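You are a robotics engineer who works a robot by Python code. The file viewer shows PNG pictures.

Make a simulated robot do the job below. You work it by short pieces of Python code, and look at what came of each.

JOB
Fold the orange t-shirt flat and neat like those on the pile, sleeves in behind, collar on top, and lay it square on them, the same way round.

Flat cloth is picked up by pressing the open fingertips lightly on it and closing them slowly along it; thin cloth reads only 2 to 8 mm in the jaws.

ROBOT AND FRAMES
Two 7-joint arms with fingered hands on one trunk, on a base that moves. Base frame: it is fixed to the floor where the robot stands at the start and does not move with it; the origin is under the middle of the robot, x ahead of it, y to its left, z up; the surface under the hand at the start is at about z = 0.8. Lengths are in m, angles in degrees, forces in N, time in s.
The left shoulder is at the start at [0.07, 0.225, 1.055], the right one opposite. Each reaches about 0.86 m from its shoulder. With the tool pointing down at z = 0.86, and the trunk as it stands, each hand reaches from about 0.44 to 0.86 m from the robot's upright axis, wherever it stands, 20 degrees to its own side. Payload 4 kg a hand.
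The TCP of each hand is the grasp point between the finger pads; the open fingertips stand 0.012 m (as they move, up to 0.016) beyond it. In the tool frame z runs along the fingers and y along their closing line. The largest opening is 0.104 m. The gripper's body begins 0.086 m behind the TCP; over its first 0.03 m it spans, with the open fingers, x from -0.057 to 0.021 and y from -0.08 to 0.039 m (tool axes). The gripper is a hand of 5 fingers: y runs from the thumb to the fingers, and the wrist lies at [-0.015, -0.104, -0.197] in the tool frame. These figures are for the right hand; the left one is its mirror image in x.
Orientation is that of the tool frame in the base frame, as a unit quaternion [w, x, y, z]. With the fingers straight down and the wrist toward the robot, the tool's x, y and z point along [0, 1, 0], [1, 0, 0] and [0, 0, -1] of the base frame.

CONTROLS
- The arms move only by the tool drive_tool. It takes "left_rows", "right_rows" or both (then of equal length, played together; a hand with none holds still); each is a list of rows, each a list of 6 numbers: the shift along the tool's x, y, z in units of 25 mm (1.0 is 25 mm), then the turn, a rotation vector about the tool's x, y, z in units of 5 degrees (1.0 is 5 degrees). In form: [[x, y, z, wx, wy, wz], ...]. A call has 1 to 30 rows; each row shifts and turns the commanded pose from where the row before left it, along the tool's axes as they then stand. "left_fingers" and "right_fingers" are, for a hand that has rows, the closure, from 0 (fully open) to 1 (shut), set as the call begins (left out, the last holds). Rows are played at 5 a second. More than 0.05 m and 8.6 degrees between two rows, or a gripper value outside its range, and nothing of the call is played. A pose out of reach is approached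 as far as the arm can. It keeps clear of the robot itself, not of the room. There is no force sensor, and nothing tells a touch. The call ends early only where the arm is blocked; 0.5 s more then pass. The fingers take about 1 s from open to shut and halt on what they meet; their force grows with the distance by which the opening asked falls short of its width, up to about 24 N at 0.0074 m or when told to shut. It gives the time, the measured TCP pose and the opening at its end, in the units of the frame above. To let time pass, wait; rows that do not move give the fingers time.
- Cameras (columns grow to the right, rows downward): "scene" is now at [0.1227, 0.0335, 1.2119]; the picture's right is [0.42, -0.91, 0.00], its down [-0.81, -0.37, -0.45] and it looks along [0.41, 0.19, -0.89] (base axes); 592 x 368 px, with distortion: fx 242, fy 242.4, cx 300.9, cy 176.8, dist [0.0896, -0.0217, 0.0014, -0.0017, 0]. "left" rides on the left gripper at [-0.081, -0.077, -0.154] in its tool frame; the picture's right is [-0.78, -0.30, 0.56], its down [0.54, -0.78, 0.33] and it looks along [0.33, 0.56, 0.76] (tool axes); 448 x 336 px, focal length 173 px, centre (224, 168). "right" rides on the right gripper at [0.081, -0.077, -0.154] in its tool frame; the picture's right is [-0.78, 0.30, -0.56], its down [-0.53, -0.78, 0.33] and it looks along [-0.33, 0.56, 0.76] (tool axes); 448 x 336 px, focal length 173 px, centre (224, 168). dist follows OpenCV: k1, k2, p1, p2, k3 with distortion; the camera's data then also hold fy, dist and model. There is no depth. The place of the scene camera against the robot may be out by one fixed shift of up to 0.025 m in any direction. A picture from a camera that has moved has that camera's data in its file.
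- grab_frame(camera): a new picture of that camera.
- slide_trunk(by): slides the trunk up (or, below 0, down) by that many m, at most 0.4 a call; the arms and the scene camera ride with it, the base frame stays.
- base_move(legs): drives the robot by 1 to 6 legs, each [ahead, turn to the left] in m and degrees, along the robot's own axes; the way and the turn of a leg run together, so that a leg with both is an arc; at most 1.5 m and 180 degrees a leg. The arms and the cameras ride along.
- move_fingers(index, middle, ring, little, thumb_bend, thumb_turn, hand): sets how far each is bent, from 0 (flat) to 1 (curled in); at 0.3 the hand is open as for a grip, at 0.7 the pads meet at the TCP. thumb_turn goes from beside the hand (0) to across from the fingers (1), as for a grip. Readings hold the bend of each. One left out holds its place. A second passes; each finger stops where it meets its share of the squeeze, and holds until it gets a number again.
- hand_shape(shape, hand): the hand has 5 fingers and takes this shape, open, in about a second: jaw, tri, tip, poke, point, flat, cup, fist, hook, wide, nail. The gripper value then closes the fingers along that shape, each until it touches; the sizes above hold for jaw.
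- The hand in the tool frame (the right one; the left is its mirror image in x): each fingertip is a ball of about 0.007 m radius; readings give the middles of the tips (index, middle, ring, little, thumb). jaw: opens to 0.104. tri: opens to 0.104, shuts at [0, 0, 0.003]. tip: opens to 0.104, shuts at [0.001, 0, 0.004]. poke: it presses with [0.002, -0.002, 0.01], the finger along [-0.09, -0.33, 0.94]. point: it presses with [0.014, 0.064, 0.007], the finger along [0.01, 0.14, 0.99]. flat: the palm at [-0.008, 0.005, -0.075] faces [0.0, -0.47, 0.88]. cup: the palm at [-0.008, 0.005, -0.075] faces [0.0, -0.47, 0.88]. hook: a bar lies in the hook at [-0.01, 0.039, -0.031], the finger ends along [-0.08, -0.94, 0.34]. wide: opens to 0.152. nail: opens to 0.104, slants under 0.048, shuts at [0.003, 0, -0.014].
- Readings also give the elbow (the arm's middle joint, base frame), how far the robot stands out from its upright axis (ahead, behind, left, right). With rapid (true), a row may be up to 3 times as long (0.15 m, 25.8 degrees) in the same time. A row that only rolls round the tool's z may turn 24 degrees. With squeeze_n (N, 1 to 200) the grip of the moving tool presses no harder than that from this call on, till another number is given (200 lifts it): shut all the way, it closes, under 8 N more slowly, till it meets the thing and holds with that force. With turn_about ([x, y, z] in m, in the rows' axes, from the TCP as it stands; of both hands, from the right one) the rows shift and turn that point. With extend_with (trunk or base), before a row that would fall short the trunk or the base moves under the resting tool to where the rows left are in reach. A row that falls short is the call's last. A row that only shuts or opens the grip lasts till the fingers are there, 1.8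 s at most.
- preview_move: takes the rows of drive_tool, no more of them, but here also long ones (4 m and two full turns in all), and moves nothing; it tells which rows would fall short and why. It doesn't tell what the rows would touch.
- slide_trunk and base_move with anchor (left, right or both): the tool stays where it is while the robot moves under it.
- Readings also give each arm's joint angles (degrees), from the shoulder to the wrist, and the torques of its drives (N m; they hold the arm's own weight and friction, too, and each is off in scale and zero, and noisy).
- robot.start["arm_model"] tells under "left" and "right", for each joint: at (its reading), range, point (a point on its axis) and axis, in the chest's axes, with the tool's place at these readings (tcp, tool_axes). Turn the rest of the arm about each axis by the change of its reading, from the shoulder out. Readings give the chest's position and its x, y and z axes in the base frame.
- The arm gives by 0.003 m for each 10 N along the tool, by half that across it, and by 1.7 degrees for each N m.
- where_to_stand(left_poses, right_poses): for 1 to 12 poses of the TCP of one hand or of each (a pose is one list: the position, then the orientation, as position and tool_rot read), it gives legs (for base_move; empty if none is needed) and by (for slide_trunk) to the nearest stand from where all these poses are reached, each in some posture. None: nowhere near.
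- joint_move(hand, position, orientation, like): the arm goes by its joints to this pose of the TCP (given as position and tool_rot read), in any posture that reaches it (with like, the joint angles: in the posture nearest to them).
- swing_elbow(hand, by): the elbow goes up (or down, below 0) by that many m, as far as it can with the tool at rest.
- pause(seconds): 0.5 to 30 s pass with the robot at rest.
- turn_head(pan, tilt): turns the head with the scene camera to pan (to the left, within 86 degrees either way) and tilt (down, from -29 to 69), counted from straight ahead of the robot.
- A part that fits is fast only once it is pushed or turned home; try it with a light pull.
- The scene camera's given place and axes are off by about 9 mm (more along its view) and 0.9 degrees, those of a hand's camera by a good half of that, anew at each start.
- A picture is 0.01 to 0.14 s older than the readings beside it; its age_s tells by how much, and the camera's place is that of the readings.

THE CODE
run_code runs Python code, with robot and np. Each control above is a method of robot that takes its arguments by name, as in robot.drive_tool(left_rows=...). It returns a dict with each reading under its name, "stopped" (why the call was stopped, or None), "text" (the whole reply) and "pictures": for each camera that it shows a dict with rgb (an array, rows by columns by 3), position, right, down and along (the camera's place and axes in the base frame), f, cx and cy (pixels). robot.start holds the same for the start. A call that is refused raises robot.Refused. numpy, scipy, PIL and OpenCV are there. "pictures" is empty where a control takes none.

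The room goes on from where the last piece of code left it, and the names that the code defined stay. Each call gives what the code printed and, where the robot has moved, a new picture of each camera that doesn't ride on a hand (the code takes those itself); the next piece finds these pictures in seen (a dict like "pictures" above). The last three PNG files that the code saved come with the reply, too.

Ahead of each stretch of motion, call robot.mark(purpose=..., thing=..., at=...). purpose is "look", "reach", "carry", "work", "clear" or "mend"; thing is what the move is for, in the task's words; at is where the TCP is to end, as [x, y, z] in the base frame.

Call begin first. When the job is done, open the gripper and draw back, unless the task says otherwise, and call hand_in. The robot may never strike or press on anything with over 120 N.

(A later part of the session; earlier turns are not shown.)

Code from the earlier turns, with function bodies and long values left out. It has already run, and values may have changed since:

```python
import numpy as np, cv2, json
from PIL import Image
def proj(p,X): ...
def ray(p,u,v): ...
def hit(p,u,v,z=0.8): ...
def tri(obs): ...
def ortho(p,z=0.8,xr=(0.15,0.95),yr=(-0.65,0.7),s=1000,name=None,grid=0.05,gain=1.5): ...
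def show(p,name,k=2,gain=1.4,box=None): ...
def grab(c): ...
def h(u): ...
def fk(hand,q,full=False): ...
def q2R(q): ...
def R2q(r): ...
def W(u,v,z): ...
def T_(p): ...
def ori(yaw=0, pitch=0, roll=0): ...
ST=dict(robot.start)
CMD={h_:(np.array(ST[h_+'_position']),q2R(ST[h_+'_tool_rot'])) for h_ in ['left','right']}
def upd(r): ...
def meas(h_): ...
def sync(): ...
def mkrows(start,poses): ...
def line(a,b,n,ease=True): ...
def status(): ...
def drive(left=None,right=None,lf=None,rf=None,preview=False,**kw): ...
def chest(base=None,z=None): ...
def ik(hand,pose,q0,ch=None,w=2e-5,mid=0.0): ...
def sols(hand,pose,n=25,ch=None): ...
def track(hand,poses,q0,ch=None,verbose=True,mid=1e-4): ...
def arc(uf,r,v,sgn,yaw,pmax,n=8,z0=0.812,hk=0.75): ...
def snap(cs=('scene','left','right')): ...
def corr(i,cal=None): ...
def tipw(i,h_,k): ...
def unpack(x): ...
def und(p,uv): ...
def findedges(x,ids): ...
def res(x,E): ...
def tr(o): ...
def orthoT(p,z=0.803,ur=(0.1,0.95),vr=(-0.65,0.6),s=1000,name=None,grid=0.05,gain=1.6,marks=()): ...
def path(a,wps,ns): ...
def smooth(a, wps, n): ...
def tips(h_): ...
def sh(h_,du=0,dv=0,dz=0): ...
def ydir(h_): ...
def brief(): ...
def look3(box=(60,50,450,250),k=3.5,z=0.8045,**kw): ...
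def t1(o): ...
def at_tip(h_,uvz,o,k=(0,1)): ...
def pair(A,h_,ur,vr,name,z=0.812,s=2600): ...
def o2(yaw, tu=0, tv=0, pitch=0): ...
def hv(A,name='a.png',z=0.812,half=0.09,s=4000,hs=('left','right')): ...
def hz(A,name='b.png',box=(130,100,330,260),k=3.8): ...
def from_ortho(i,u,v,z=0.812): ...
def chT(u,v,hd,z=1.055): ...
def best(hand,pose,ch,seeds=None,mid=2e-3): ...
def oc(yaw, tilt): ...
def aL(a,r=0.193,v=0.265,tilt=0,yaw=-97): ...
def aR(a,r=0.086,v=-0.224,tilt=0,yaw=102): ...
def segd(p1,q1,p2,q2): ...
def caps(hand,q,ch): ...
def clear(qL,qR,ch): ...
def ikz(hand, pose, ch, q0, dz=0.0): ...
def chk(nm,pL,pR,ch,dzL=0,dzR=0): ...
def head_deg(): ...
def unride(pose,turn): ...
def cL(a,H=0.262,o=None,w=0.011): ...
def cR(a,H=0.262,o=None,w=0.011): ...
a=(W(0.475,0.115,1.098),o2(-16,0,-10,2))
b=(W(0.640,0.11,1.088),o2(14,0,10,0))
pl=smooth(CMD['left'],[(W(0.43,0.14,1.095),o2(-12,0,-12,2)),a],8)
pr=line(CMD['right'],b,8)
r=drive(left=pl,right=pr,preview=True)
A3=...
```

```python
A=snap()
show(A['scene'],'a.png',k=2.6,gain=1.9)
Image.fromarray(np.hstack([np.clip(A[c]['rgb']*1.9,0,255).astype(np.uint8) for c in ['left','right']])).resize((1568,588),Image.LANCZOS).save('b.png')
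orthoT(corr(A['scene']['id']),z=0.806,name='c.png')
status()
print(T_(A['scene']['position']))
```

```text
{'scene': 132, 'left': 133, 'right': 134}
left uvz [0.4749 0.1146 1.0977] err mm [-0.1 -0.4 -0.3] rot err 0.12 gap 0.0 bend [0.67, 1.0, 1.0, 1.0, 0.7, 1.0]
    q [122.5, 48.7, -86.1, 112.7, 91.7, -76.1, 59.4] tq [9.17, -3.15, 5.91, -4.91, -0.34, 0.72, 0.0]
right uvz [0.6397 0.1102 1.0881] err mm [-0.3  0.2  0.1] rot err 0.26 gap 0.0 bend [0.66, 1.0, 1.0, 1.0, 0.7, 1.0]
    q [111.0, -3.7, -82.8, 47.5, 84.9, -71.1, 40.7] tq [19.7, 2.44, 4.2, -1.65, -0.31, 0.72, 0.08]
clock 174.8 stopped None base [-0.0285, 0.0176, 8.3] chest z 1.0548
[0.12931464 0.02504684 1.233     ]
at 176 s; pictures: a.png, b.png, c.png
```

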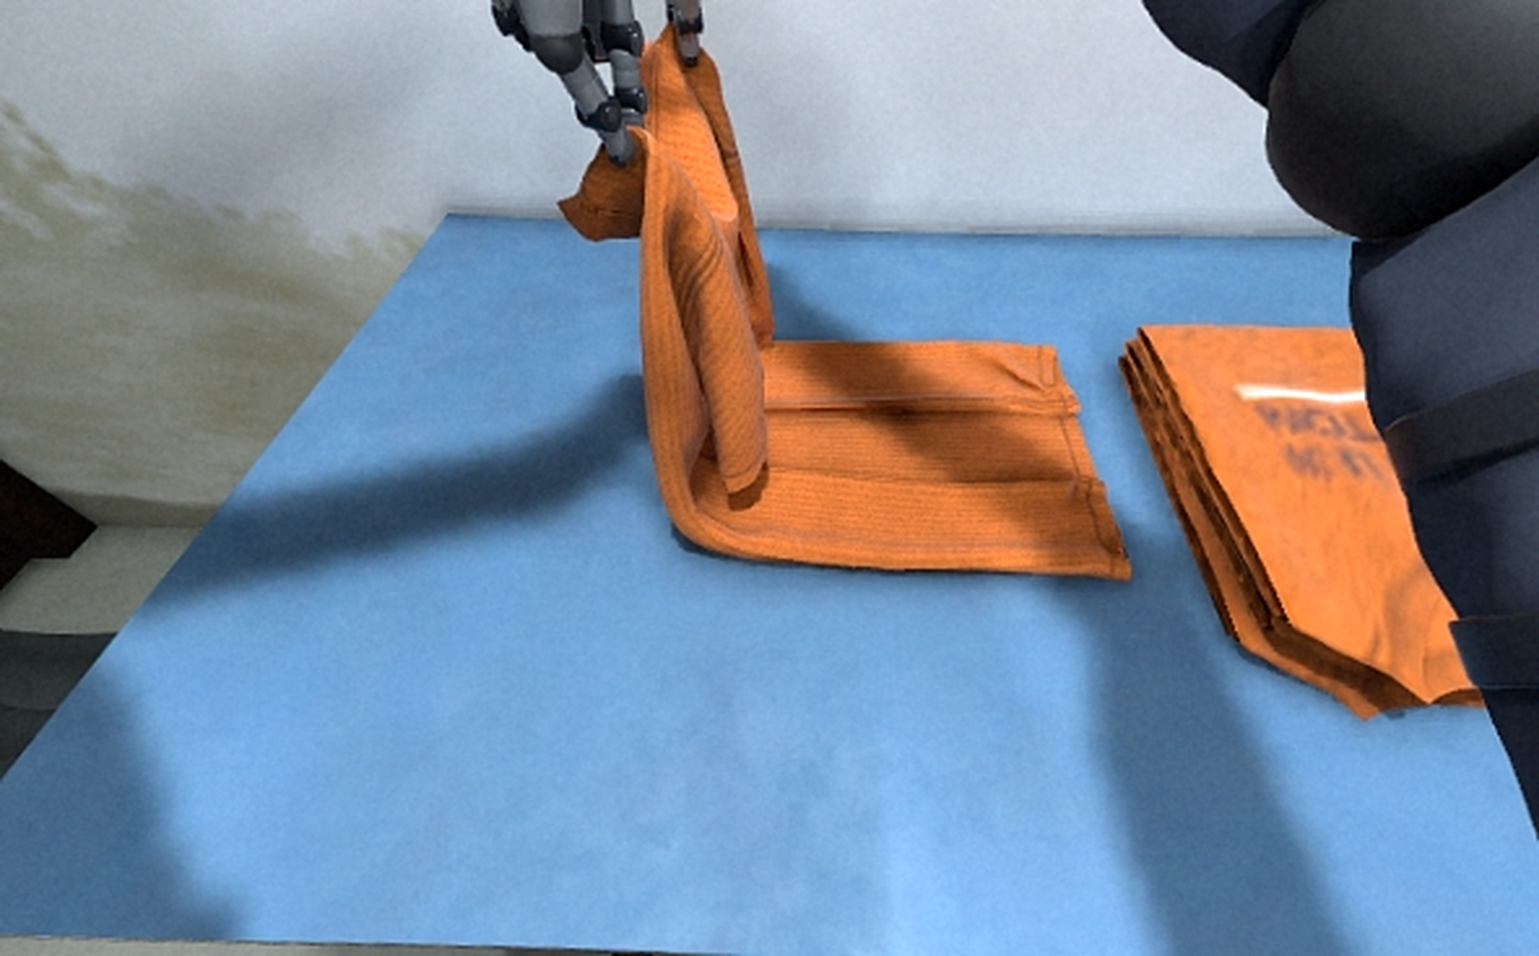

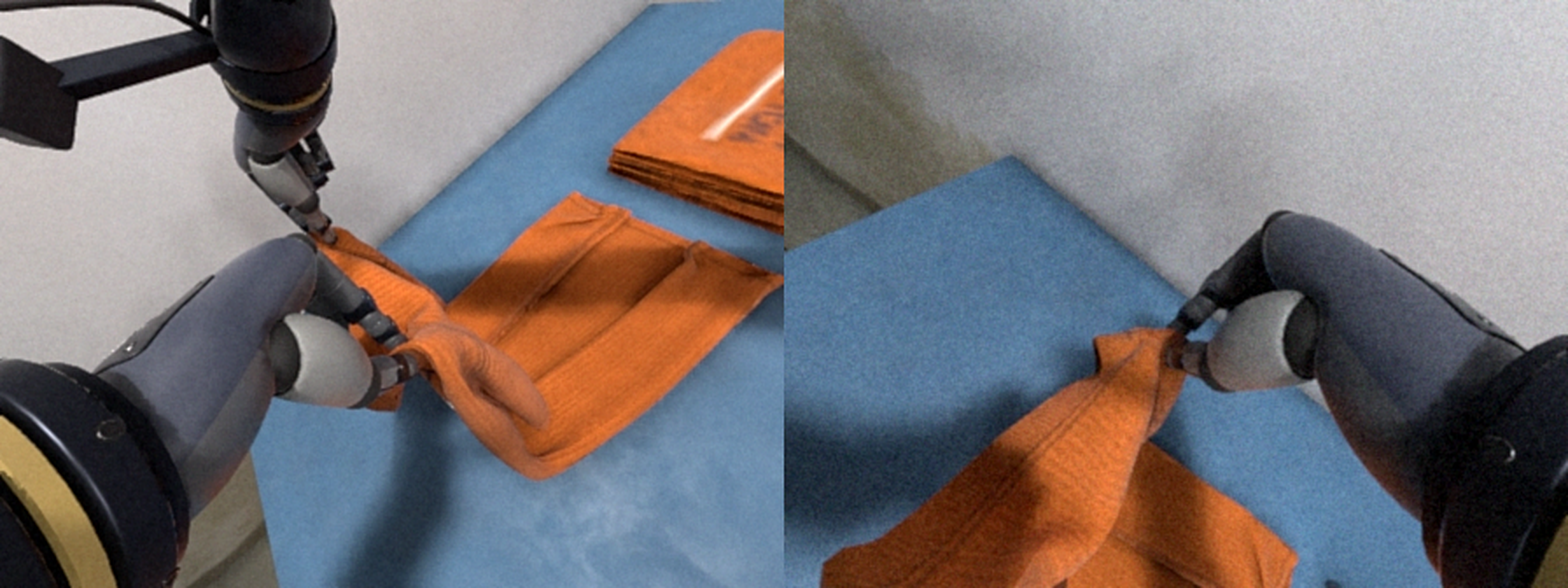

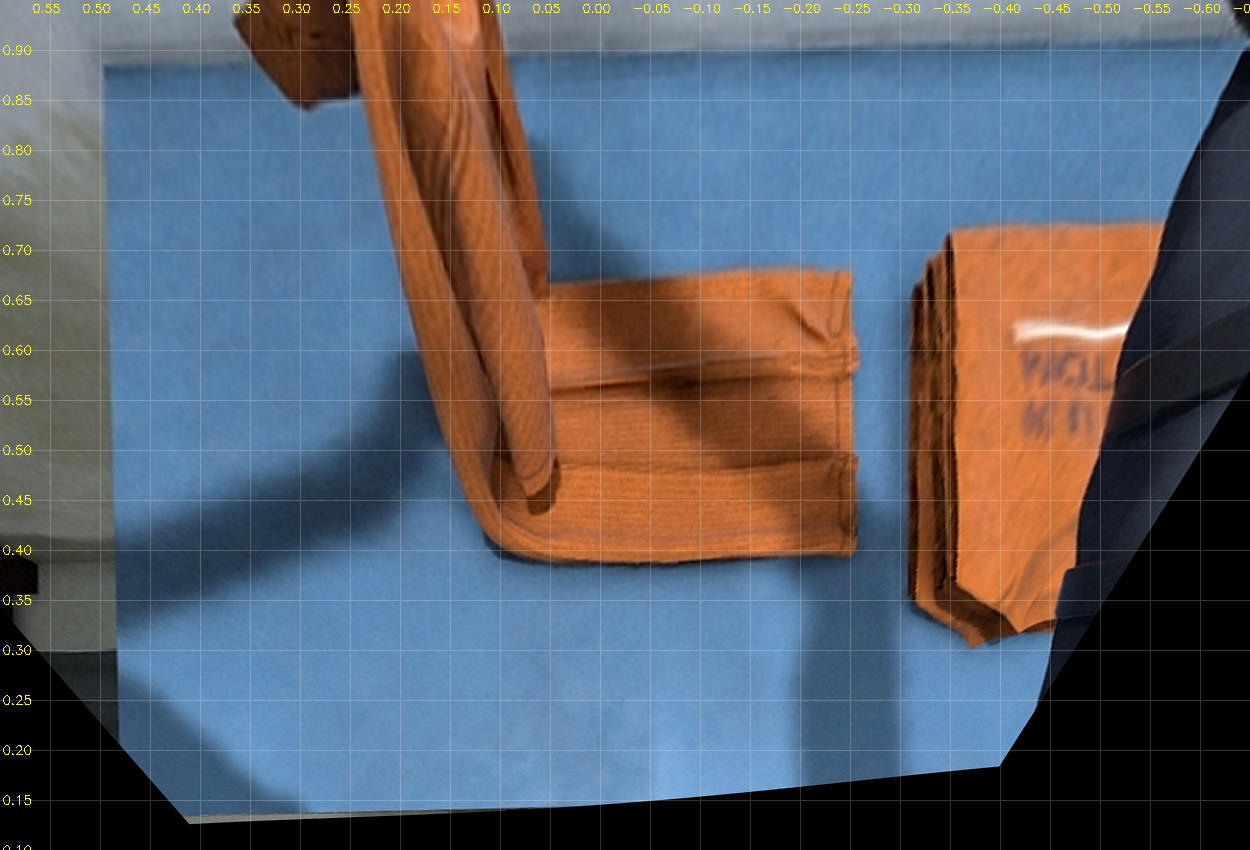

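```python
show(A['scene'],'a.png',k=6,gain=2.0,box=(190,0,340,230))
show(A['left'],'b.png',k=6,gain=2.2,box=(150,110,350,290))
show(A['right'],'c.png',k=4,gain=2.2,box=(0,150,320,336))
```

```text
at 176 s; pictures: a.png, b.png, c.png
```

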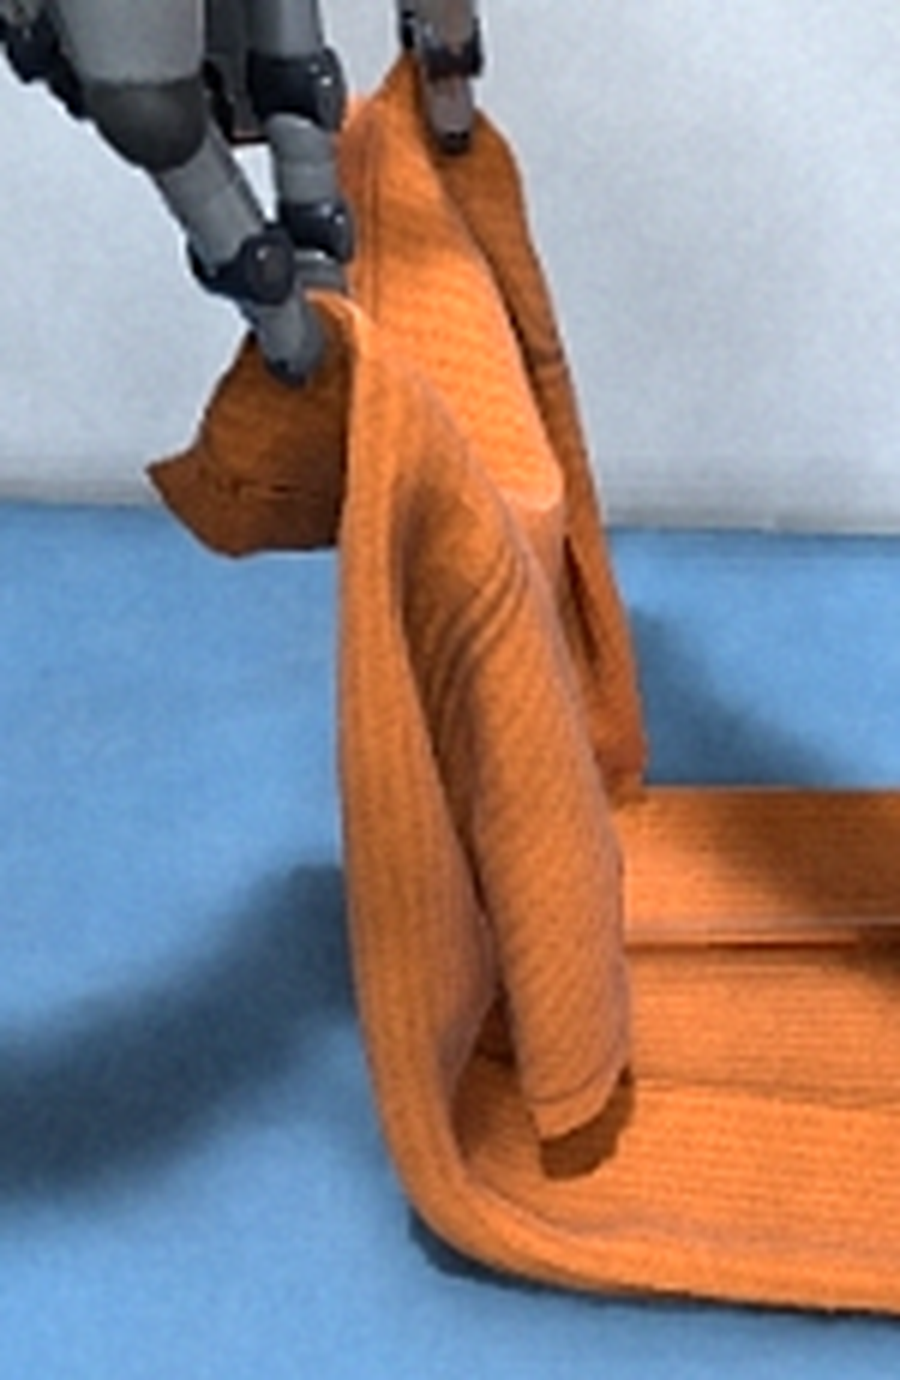

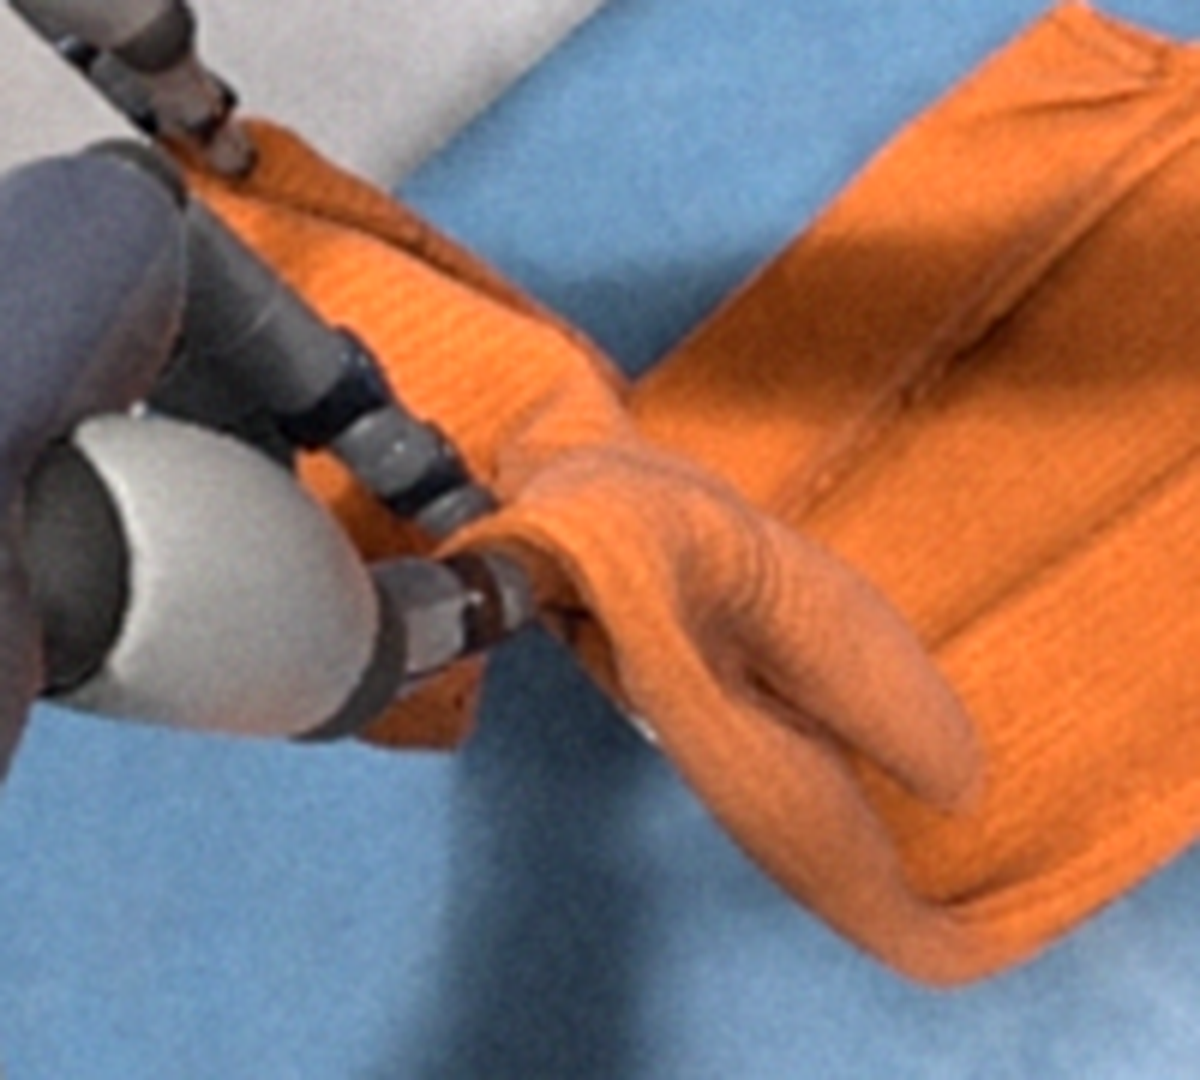

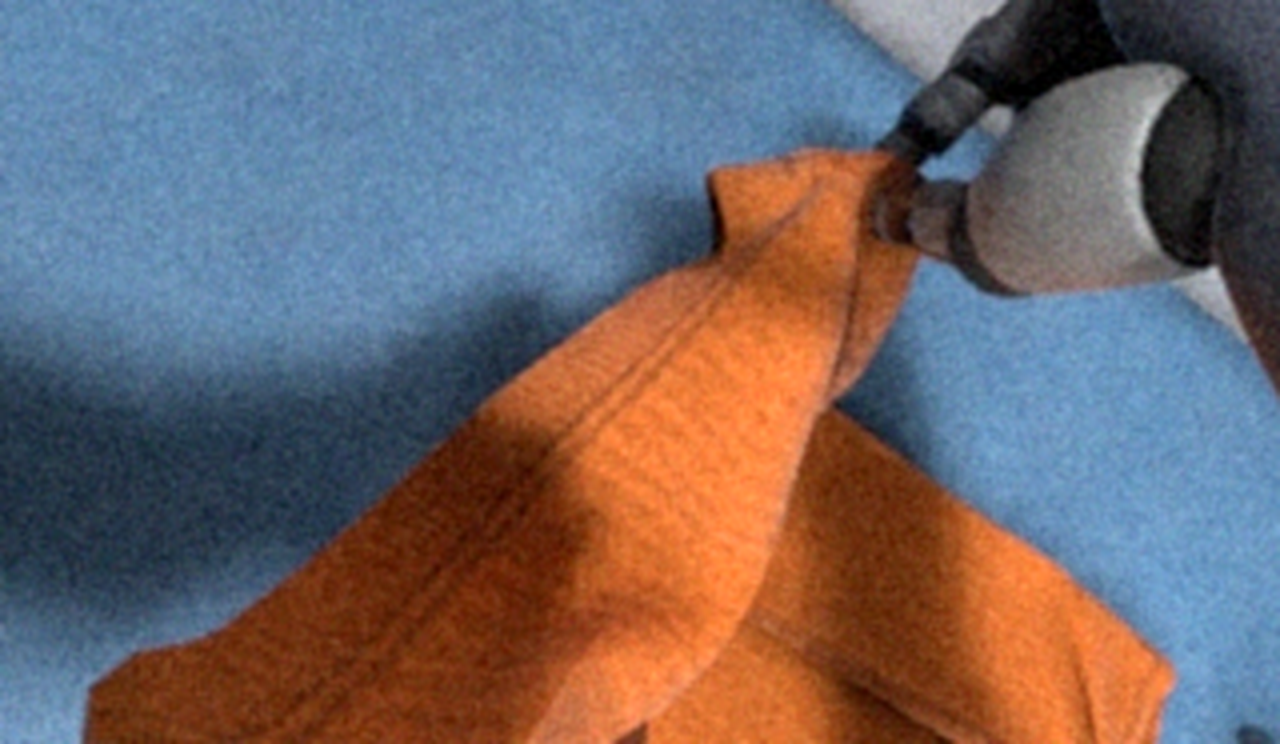

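```python
eL=(W(0.428,-0.233,0.835),o2(-28,0,10)); eR=(W(0.644,-0.226,0.835),o2(25,0,20))
L1=(W(0.485,0.060,1.078),o2(-18,0,-6,2)); R1=(W(0.644,0.060,1.072),o2(16,0,12,0))
L2=(W(0.480,-0.040,1.052),o2(-22,0,0,1)); R2=(W(0.646,-0.038,1.050),o2(19,0,15,0))
pl=smooth(CMD['left'],[L1,L2],12); pr=smooth(CMD['right'],[R1,R2],12)
r=drive(left=pl,right=pr,preview=True)
if 'short' not in r['text']:
    robot.mark(purpose='work',thing='orange t-shirt',at=list(map(float,eL[0])))
    r=drive(left=pl,right=pr)
    status()
    A=snap()
    show(A['scene'],'a.png',k=5,gain=2.0,box=(200,0,480,240))
    Image.fromarray(np.hstack([np.clip(A[c]['rgb']*1.9,0,255).astype(np.uint8) for c in ['left','right']])).resize((1568,588),Image.LANCZOS).save('b.png')
```

```text
every row is in reach
left fingertips at the last pose, as now bent (base frame): [[0.483, 0.051, 1.047], [0.476, 0.064, 1.109], [0.477, 0.08, 1.116], [0.478, 0.092, 1.121], [0.468, 0.055, 1.047]]
right fingertips at the last pose, as now bent (base frame): [[0.646, 0.095, 1.047], [0.646, 0.066, 1.105], [0.652, 0.049, 1.108], [0.658, 0.038, 1.11], [0.635, 0.083, 1.045]]
left uvz [ 0.4797 -0.0415  1.0514] err mm [-0.3 -1.5 -0.6] rot err 0.16 gap 0.0 bend [0.67, 1.0, 1.0, 1.0, 0.7, 1.0]
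    q [120.4, 19.3, -91.0, 100.1, 85.6, -76.6, 65.7] tq [11.91, 0.81, 6.4, -4.55, -0.39, 0.24, 0.07]
right uvz [ 0.6457 -0.0388  1.0501] err mm [-0.3 -0.8  0.1] rot err 0.46 gap 0.0 bend [0.66, 1.0, 1.0, 1.0, 0.7, 1.0]
    q [102.5, 23.0, -79.0, 70.0, 86.8, -65.6, 32.6] tq [20.35, -0.54, 6.02, -1.03, -0.06, 0.71, 0.01]
clock 178.9 stopped None base [-0.0285, 0.0176, 8.3] chest z 1.0556
{'scene': 135, 'left': 136, 'right': 137}
at 179 s; pictures: scene, a.png, b.png
```

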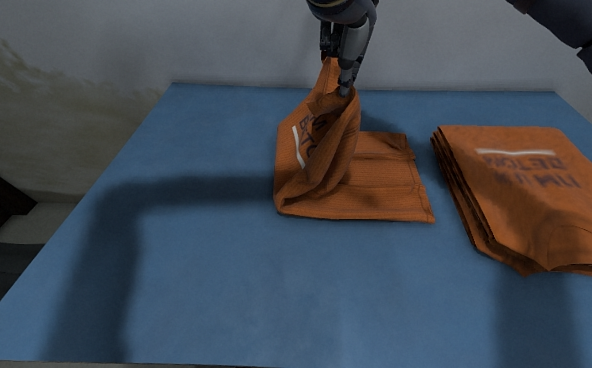

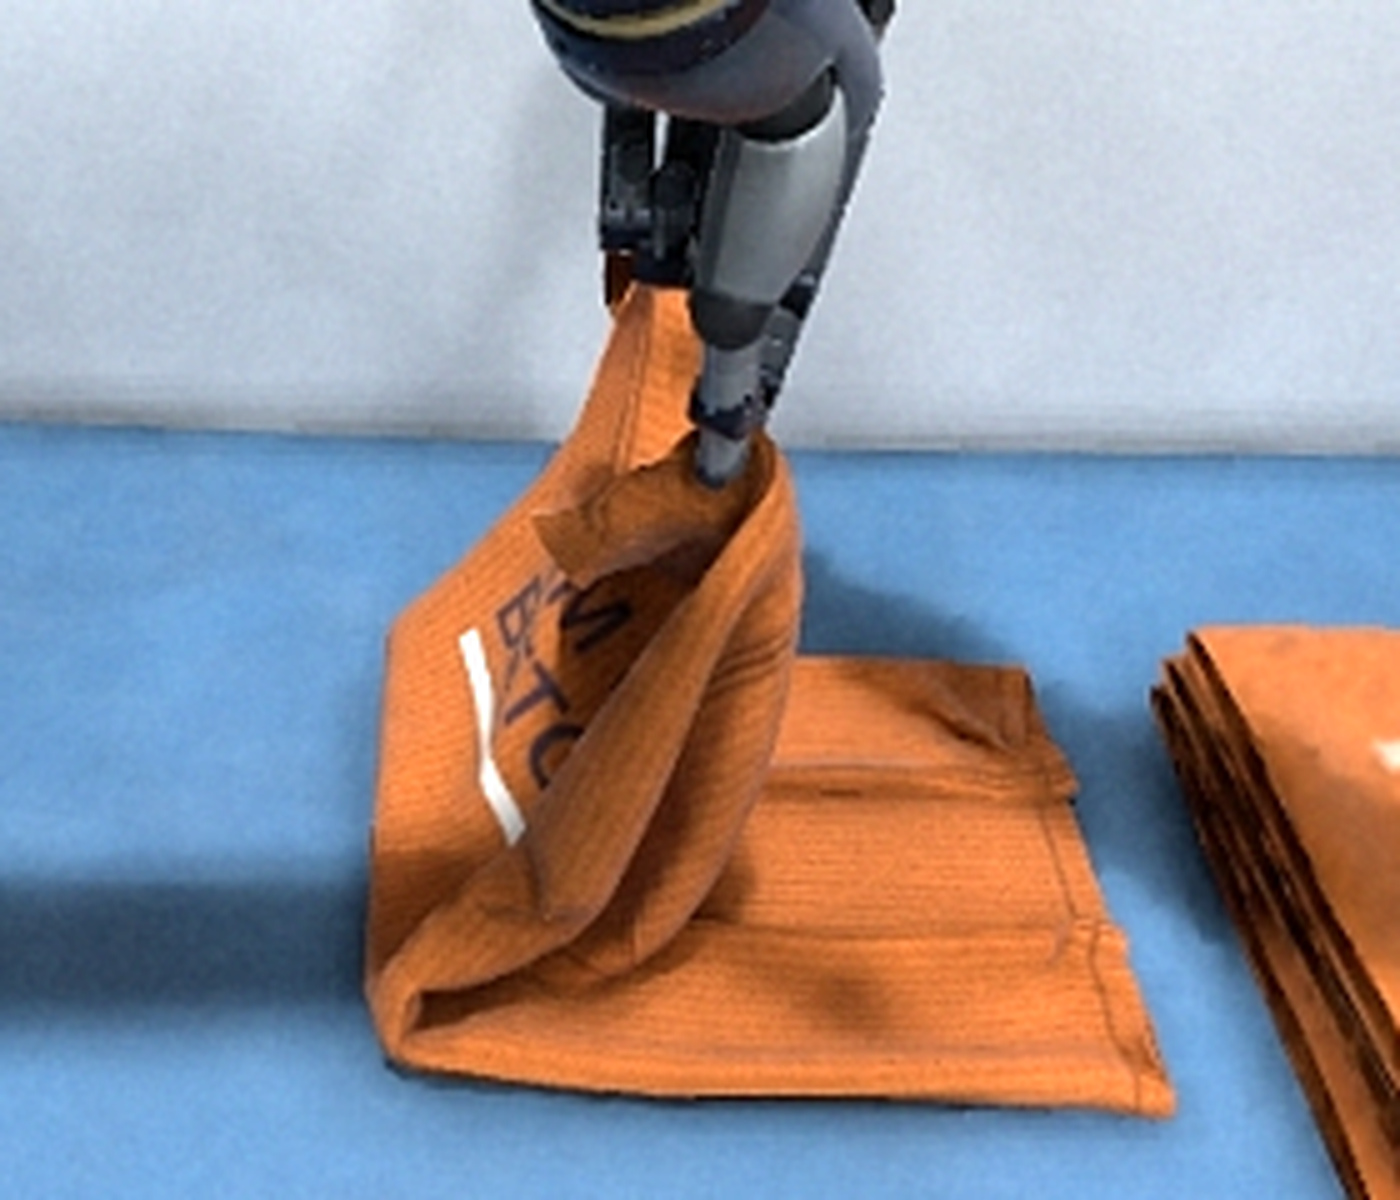

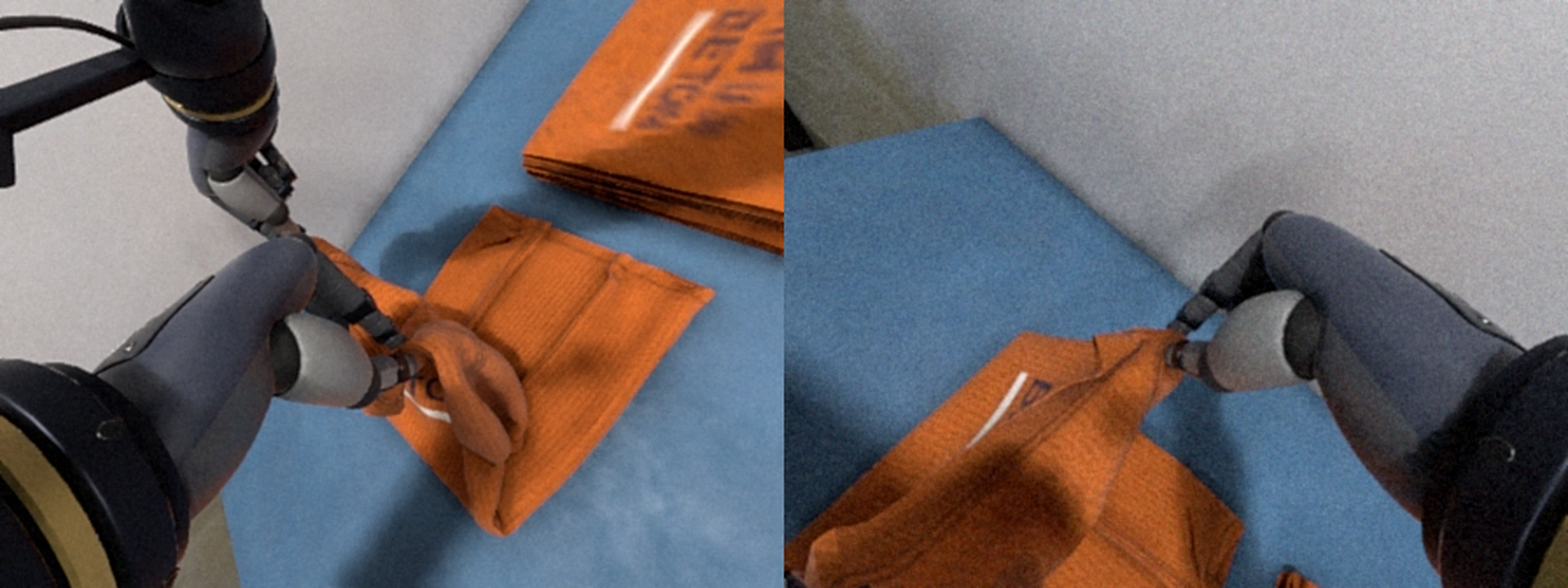

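```python
status()
A=snap()
orthoT(corr(A['scene']['id']),z=0.808,ur=(0.3,0.8),vr=(-0.4,0.25),s=2000,name='c.png',gain=2.0)
show(A['left'],'a.png',k=6,gain=2.2,box=(180,130,380,320))
show(A['right'],'b.png',k=4,gain=2.2,box=(0,150,320,336))
```

```text
left uvz [ 0.4797 -0.0415  1.0514] err mm [-0.3 -1.5 -0.6] rot err 0.16 gap 0.0 bend [0.67, 1.0, 1.0, 1.0, 0.7, 1.0]
    q [120.4, 19.3, -91.0, 100.1, 85.6, -76.6, 65.7] tq [11.91, 0.81, 6.4, -4.55, -0.39, 0.24, 0.07]
right uvz [ 0.6457 -0.0388  1.0501] err mm [-0.3 -0.8  0.1] rot err 0.46 gap 0.0 bend [0.66, 1.0, 1.0, 1.0, 0.7, 1.0]
    q [102.5, 23.0, -79.0, 70.0, 86.8, -65.6, 32.6] tq [20.35, -0.54, 6.02, -1.03, -0.06, 0.71, 0.01]
clock 178.9 stopped None base [-0.0285, 0.0176, 8.3] chest z 1.0556
{'scene': 138, 'left': 139, 'right': 140}
at 180 s; pictures: c.png, a.png, b.png
```

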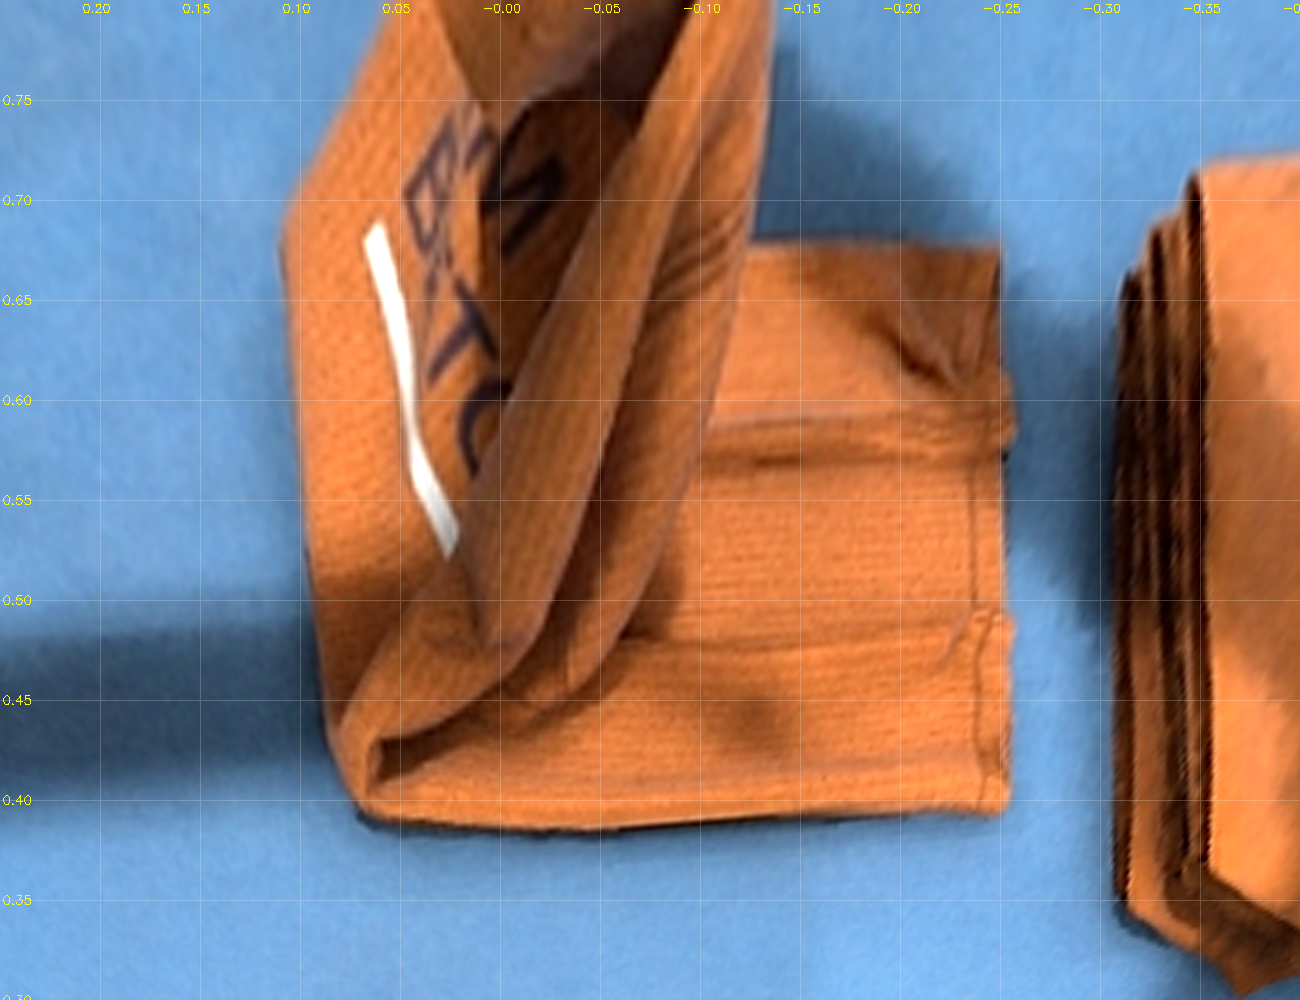

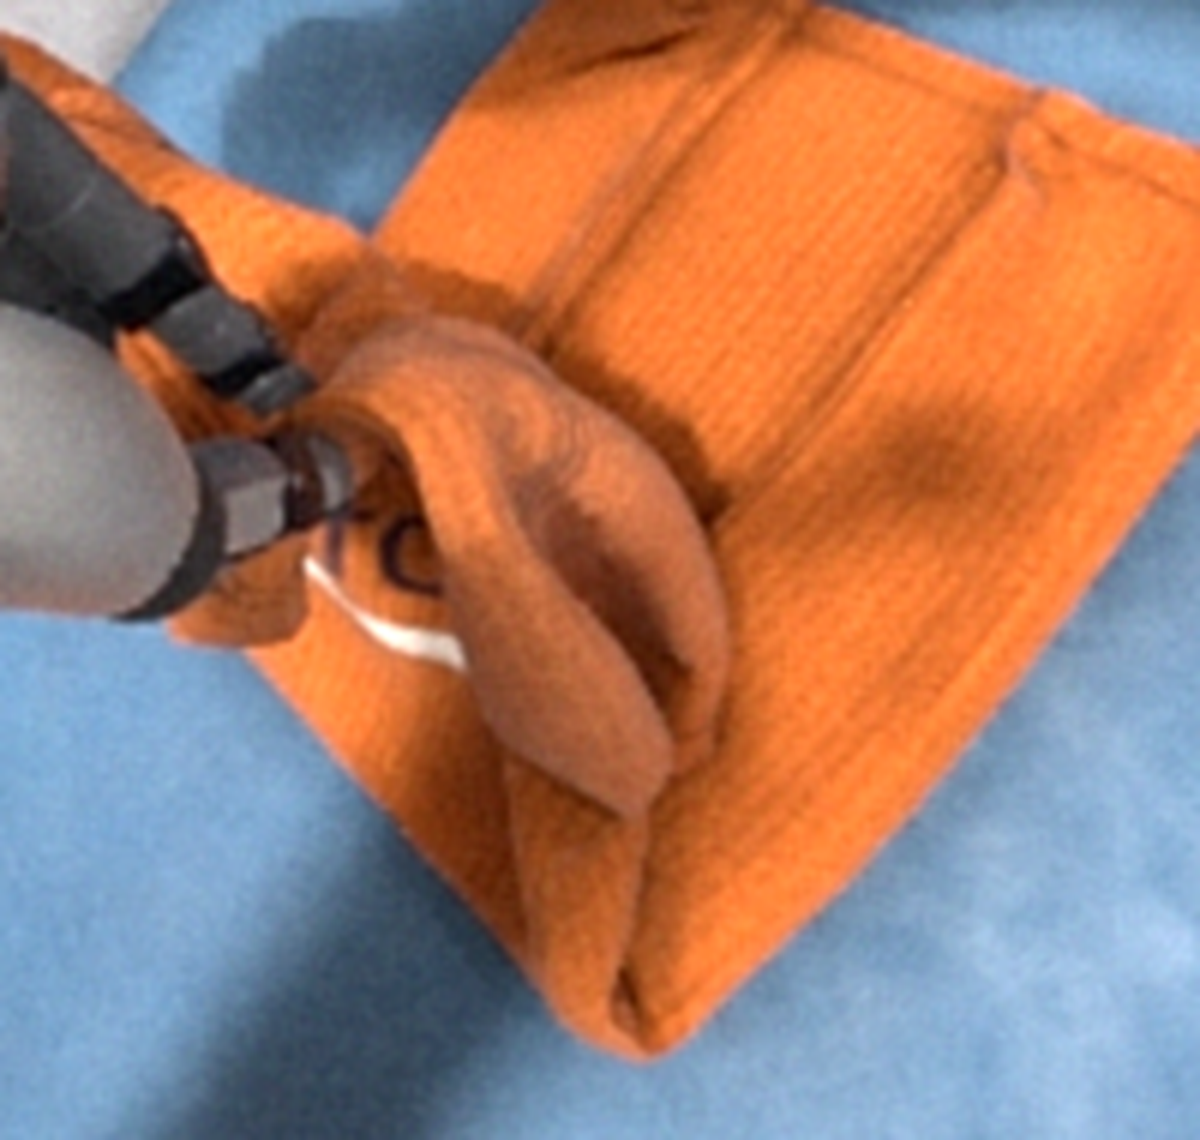

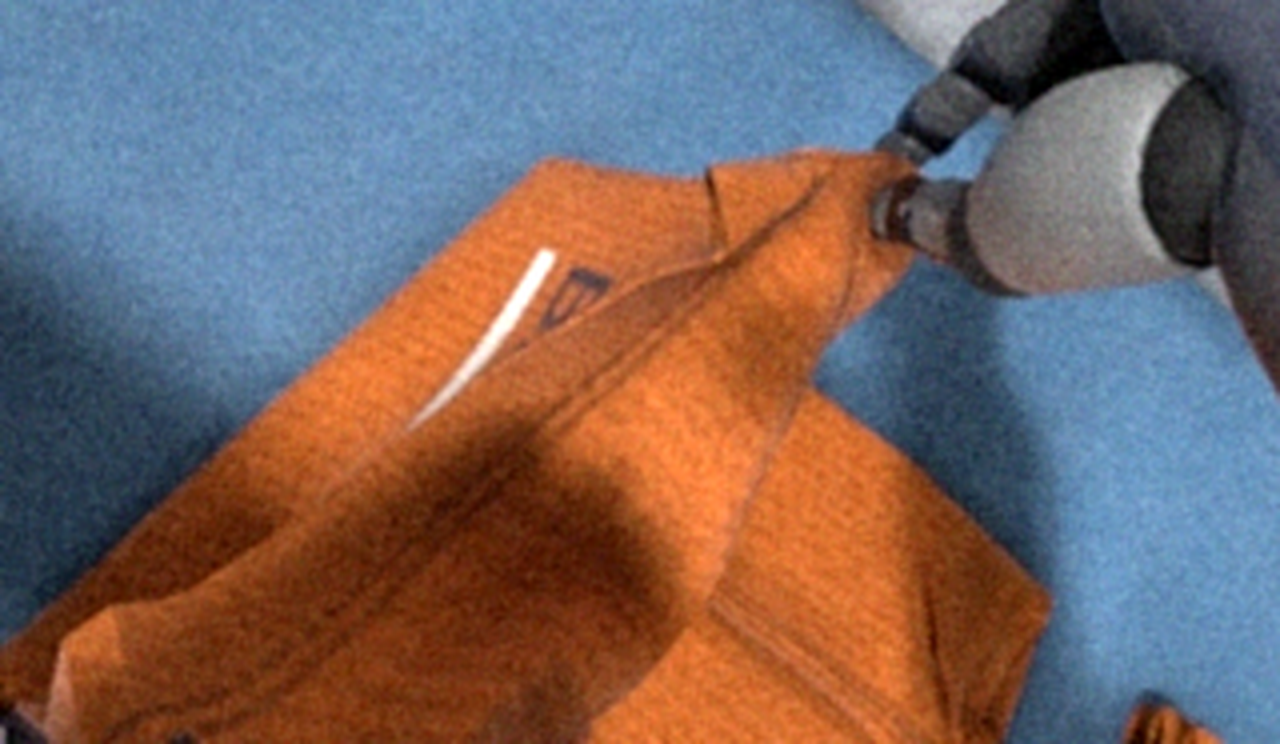

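```python
L3=(W(0.418,-0.105,1.040),o2(-24,0,4,1)); R3=(W(0.640,-0.098,1.042),o2(21,0,16,0))
pl=line(CMD['left'],L3,9); pr=line(CMD['right'],R3,9)
r=drive(left=pl,right=pr,preview=True)
if 'short' not in r['text']:
    robot.mark(purpose='work',thing='orange t-shirt',at=list(map(float,eL[0])))
    r=drive(left=pl,right=pr)
    status()
    A=snap()
    show(A['scene'],'a.png',k=5,gain=2.0,box=(230,20,510,260))
    Image.fromarray(np.hstack([np.clip(A[c]['rgb']*1.9,0,255).astype(np.uint8) for c in ['left','right']])).resize((1568,588),Image.LANCZOS).save('b.png')
```

```text
every row is in reach
left fingertips at the last pose, as now bent (base frame): [[0.435, -0.025, 1.034], [0.429, -0.016, 1.097], [0.431, -0.001, 1.105], [0.433, 0.011, 1.111], [0.42, -0.02, 1.036]]
right fingertips at the last pose, as now bent (base frame): [[0.651, 0.035, 1.039], [0.652, 0.005, 1.097], [0.659, -0.012, 1.099], [0.665, -0.023, 1.101], [0.641, 0.023, 1.037]]
left uvz [ 0.4177 -0.1059  1.0393] err mm [-0.3 -0.9 -0.7] rot err 0.26 gap 0.0 bend [0.67, 1.0, 1.0, 1.0, 0.7, 1.0]
    q [123.4, 7.0, -90.3, 99.8, 87.2, -80.2, 73.9] tq [10.3, 3.16, 5.87, -4.87, -0.35, 0.24, -0.06]
right uvz [ 0.6394 -0.0979  1.0422] err mm [-0.6  0.1  0.2] rot err 0.31 gap 0.0 bend [0.66, 1.0, 1.0, 1.0, 0.7, 1.0]
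    q [100.6, 31.6, -77.8, 73.9, 90.9, -64.7, 25.4] tq [19.91, -0.56, 6.03, -1.21, -0.1, 0.79, 0.05]
clock 182.1 stopped None base [-0.0285, 0.0176, 8.3] chest z 1.0554
{'scene': 141, 'left': 142, 'right': 143}
at 182 s; pictures: scene, a.png, b.png
```

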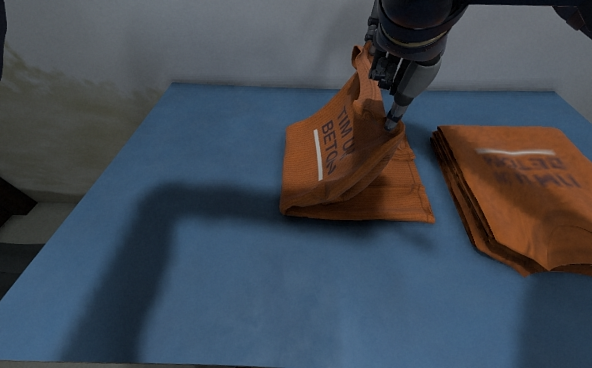

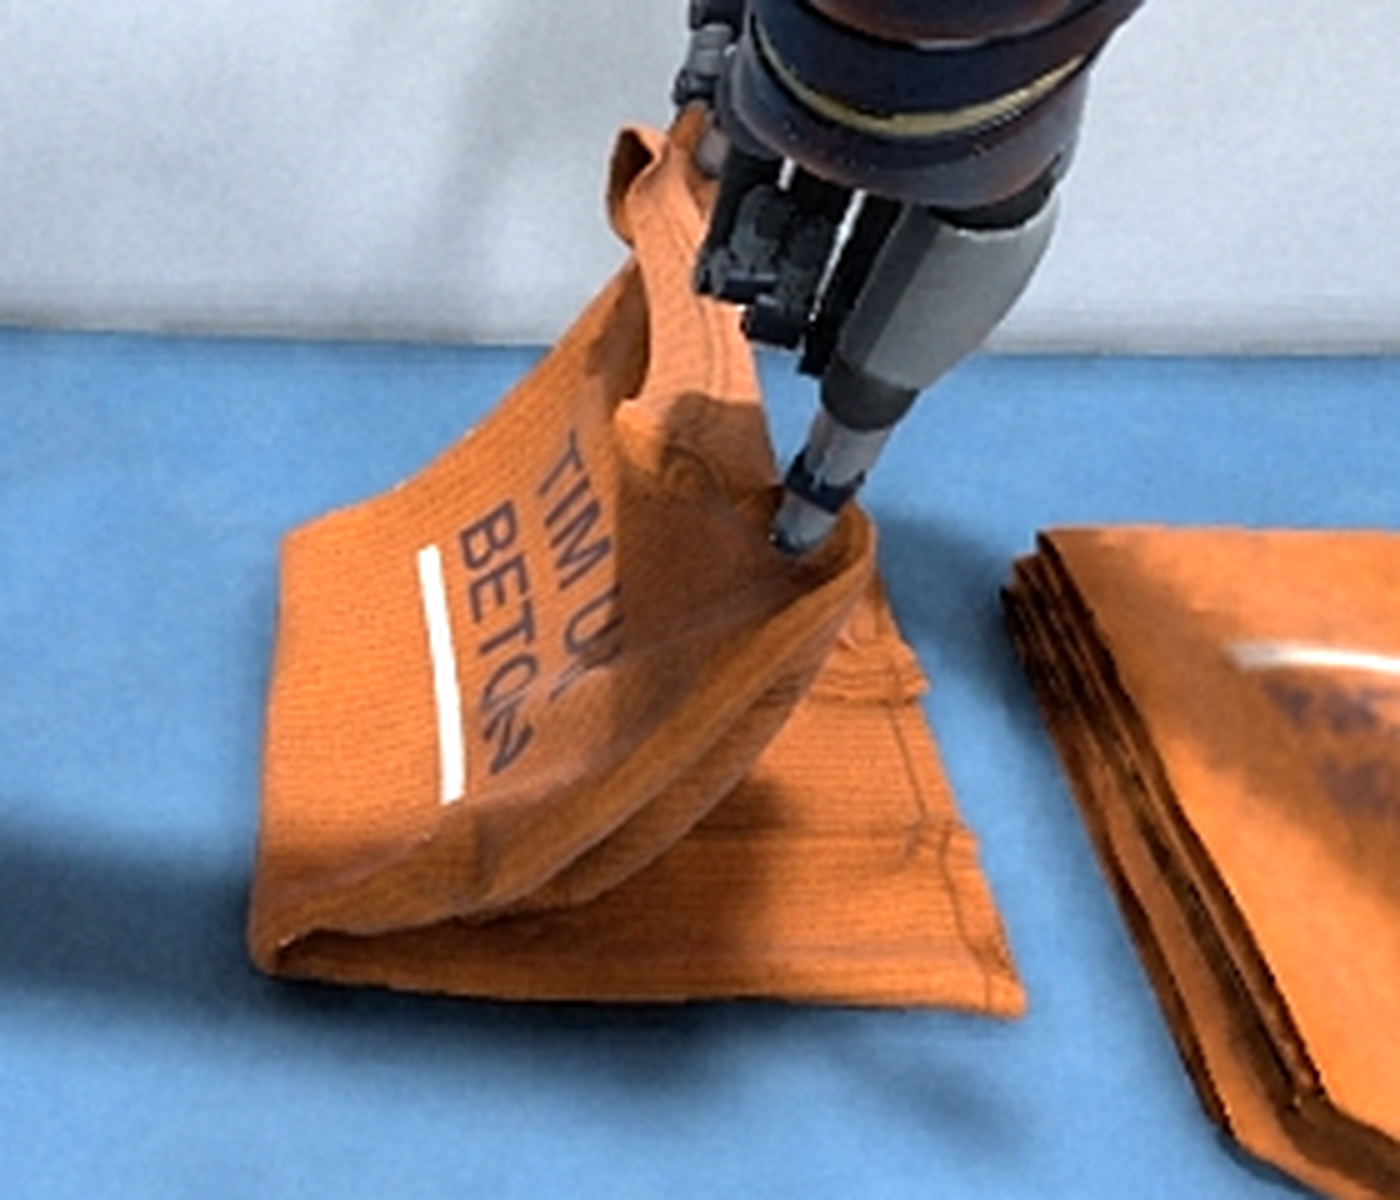

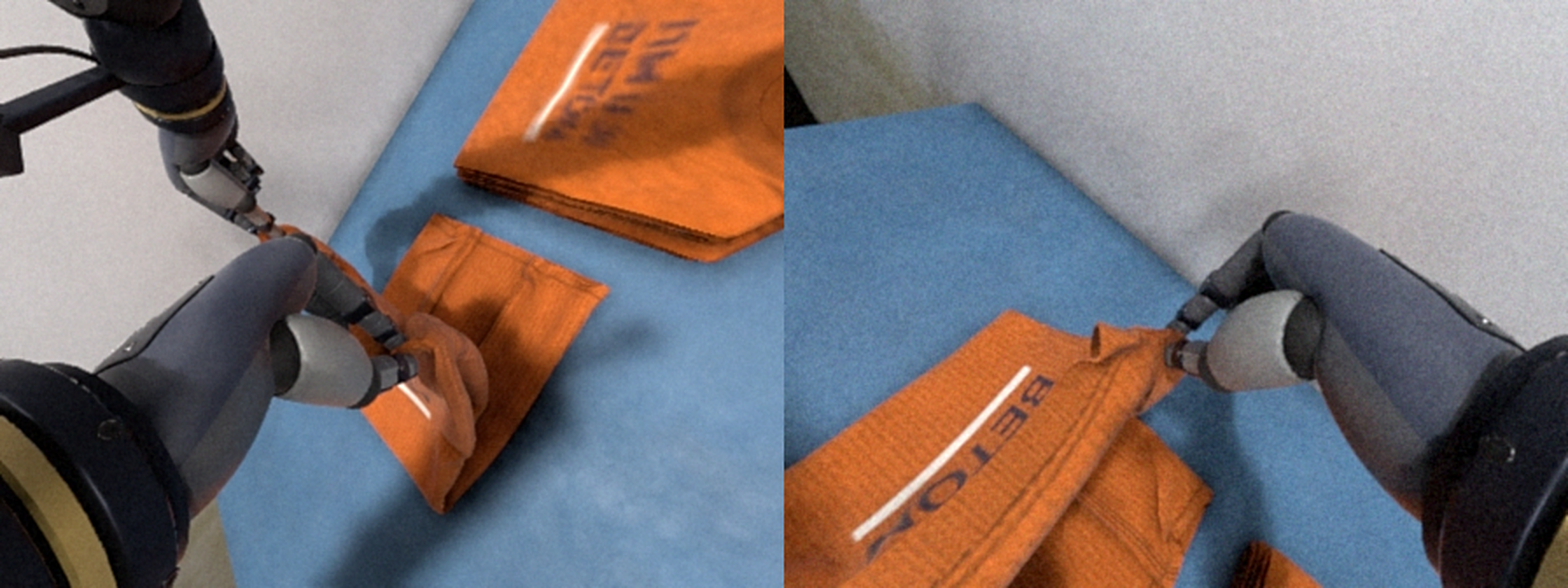

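```python
L4=(W(0.418,-0.168,0.980),o2(-26,0,8,0)); R4=(W(0.642,-0.160,0.984),o2(23,0,19,0))
L5=(W(0.421,-0.219,0.885),o2(-28,0,12,0)); R5=(W(0.645,-0.211,0.888),o2(25,0,22,0))
pl=smooth(CMD['left'],[L4,L5],13); pr=smooth(CMD['right'],[R4,R5],13)
r=drive(left=pl,right=pr,preview=True)
if 'short' not in r['text']:
    robot.mark(purpose='work',thing='orange t-shirt',at=list(map(float,eL[0])))
    r=drive(left=pl,right=pr)
    status()
    A=snap()
    show(A['scene'],'a.png',k=5,gain=2.0,box=(240,40,520,270))
    Image.fromarray(np.hstack([np.clip(A[c]['rgb']*1.9,0,255).astype(np.uint8) for c in ['left','right']])).resize((1568,588),Image.LANCZOS).save('b.png')
    orthoT(corr(A['scene']['id']),z=0.815,ur=(0.3,0.8),vr=(-0.4,0.25),s=2000,name='c.png',gain=2.0)
```

```text
every row is in reach
left fingertips at the last pose, as now bent (base frame): [[0.46, -0.135, 0.879], [0.458, -0.135, 0.942], [0.461, -0.121, 0.952], [0.464, -0.111, 0.959], [0.445, -0.13, 0.881]]
right fingertips at the last pose, as now bent (base frame): [[0.678, -0.074, 0.886], [0.681, -0.11, 0.941], [0.689, -0.126, 0.941], [0.696, -0.137, 0.942], [0.669, -0.087, 0.883]]
left uvz [ 0.4214 -0.2203  0.8843] err mm [ 0.4 -1.3 -0.7] rot err 0.36 gap 0.0 bend [0.67, 1.0, 1.0, 1.0, 0.7, 1.0]
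    q [99.9, -17.6, -92.9, 77.5, 67.6, -84.8, 69.0] tq [11.78, 2.21, 6.05, -2.82, -0.37, 0.2, 0.06]
right uvz [ 0.6449 -0.2115  0.8892] err mm [-0.1 -0.5  1.2] rot err 0.27 gap 0.0 bend [0.66, 1.0, 1.0, 1.0, 0.7, 1.0]
    q [80.0, 45.6, -73.4, 73.4, 101.1, -51.2, -1.1] tq [19.05, 1.14, 6.33, 0.59, 0.24, 0.79, 0.04]
clock 186.6 stopped None base [-0.0285, 0.0176, 8.3] chest z 1.0544
{'scene': 144, 'left': 145, 'right': 146}
at 187 s; pictures: scene, a.png, b.png, c.png
```

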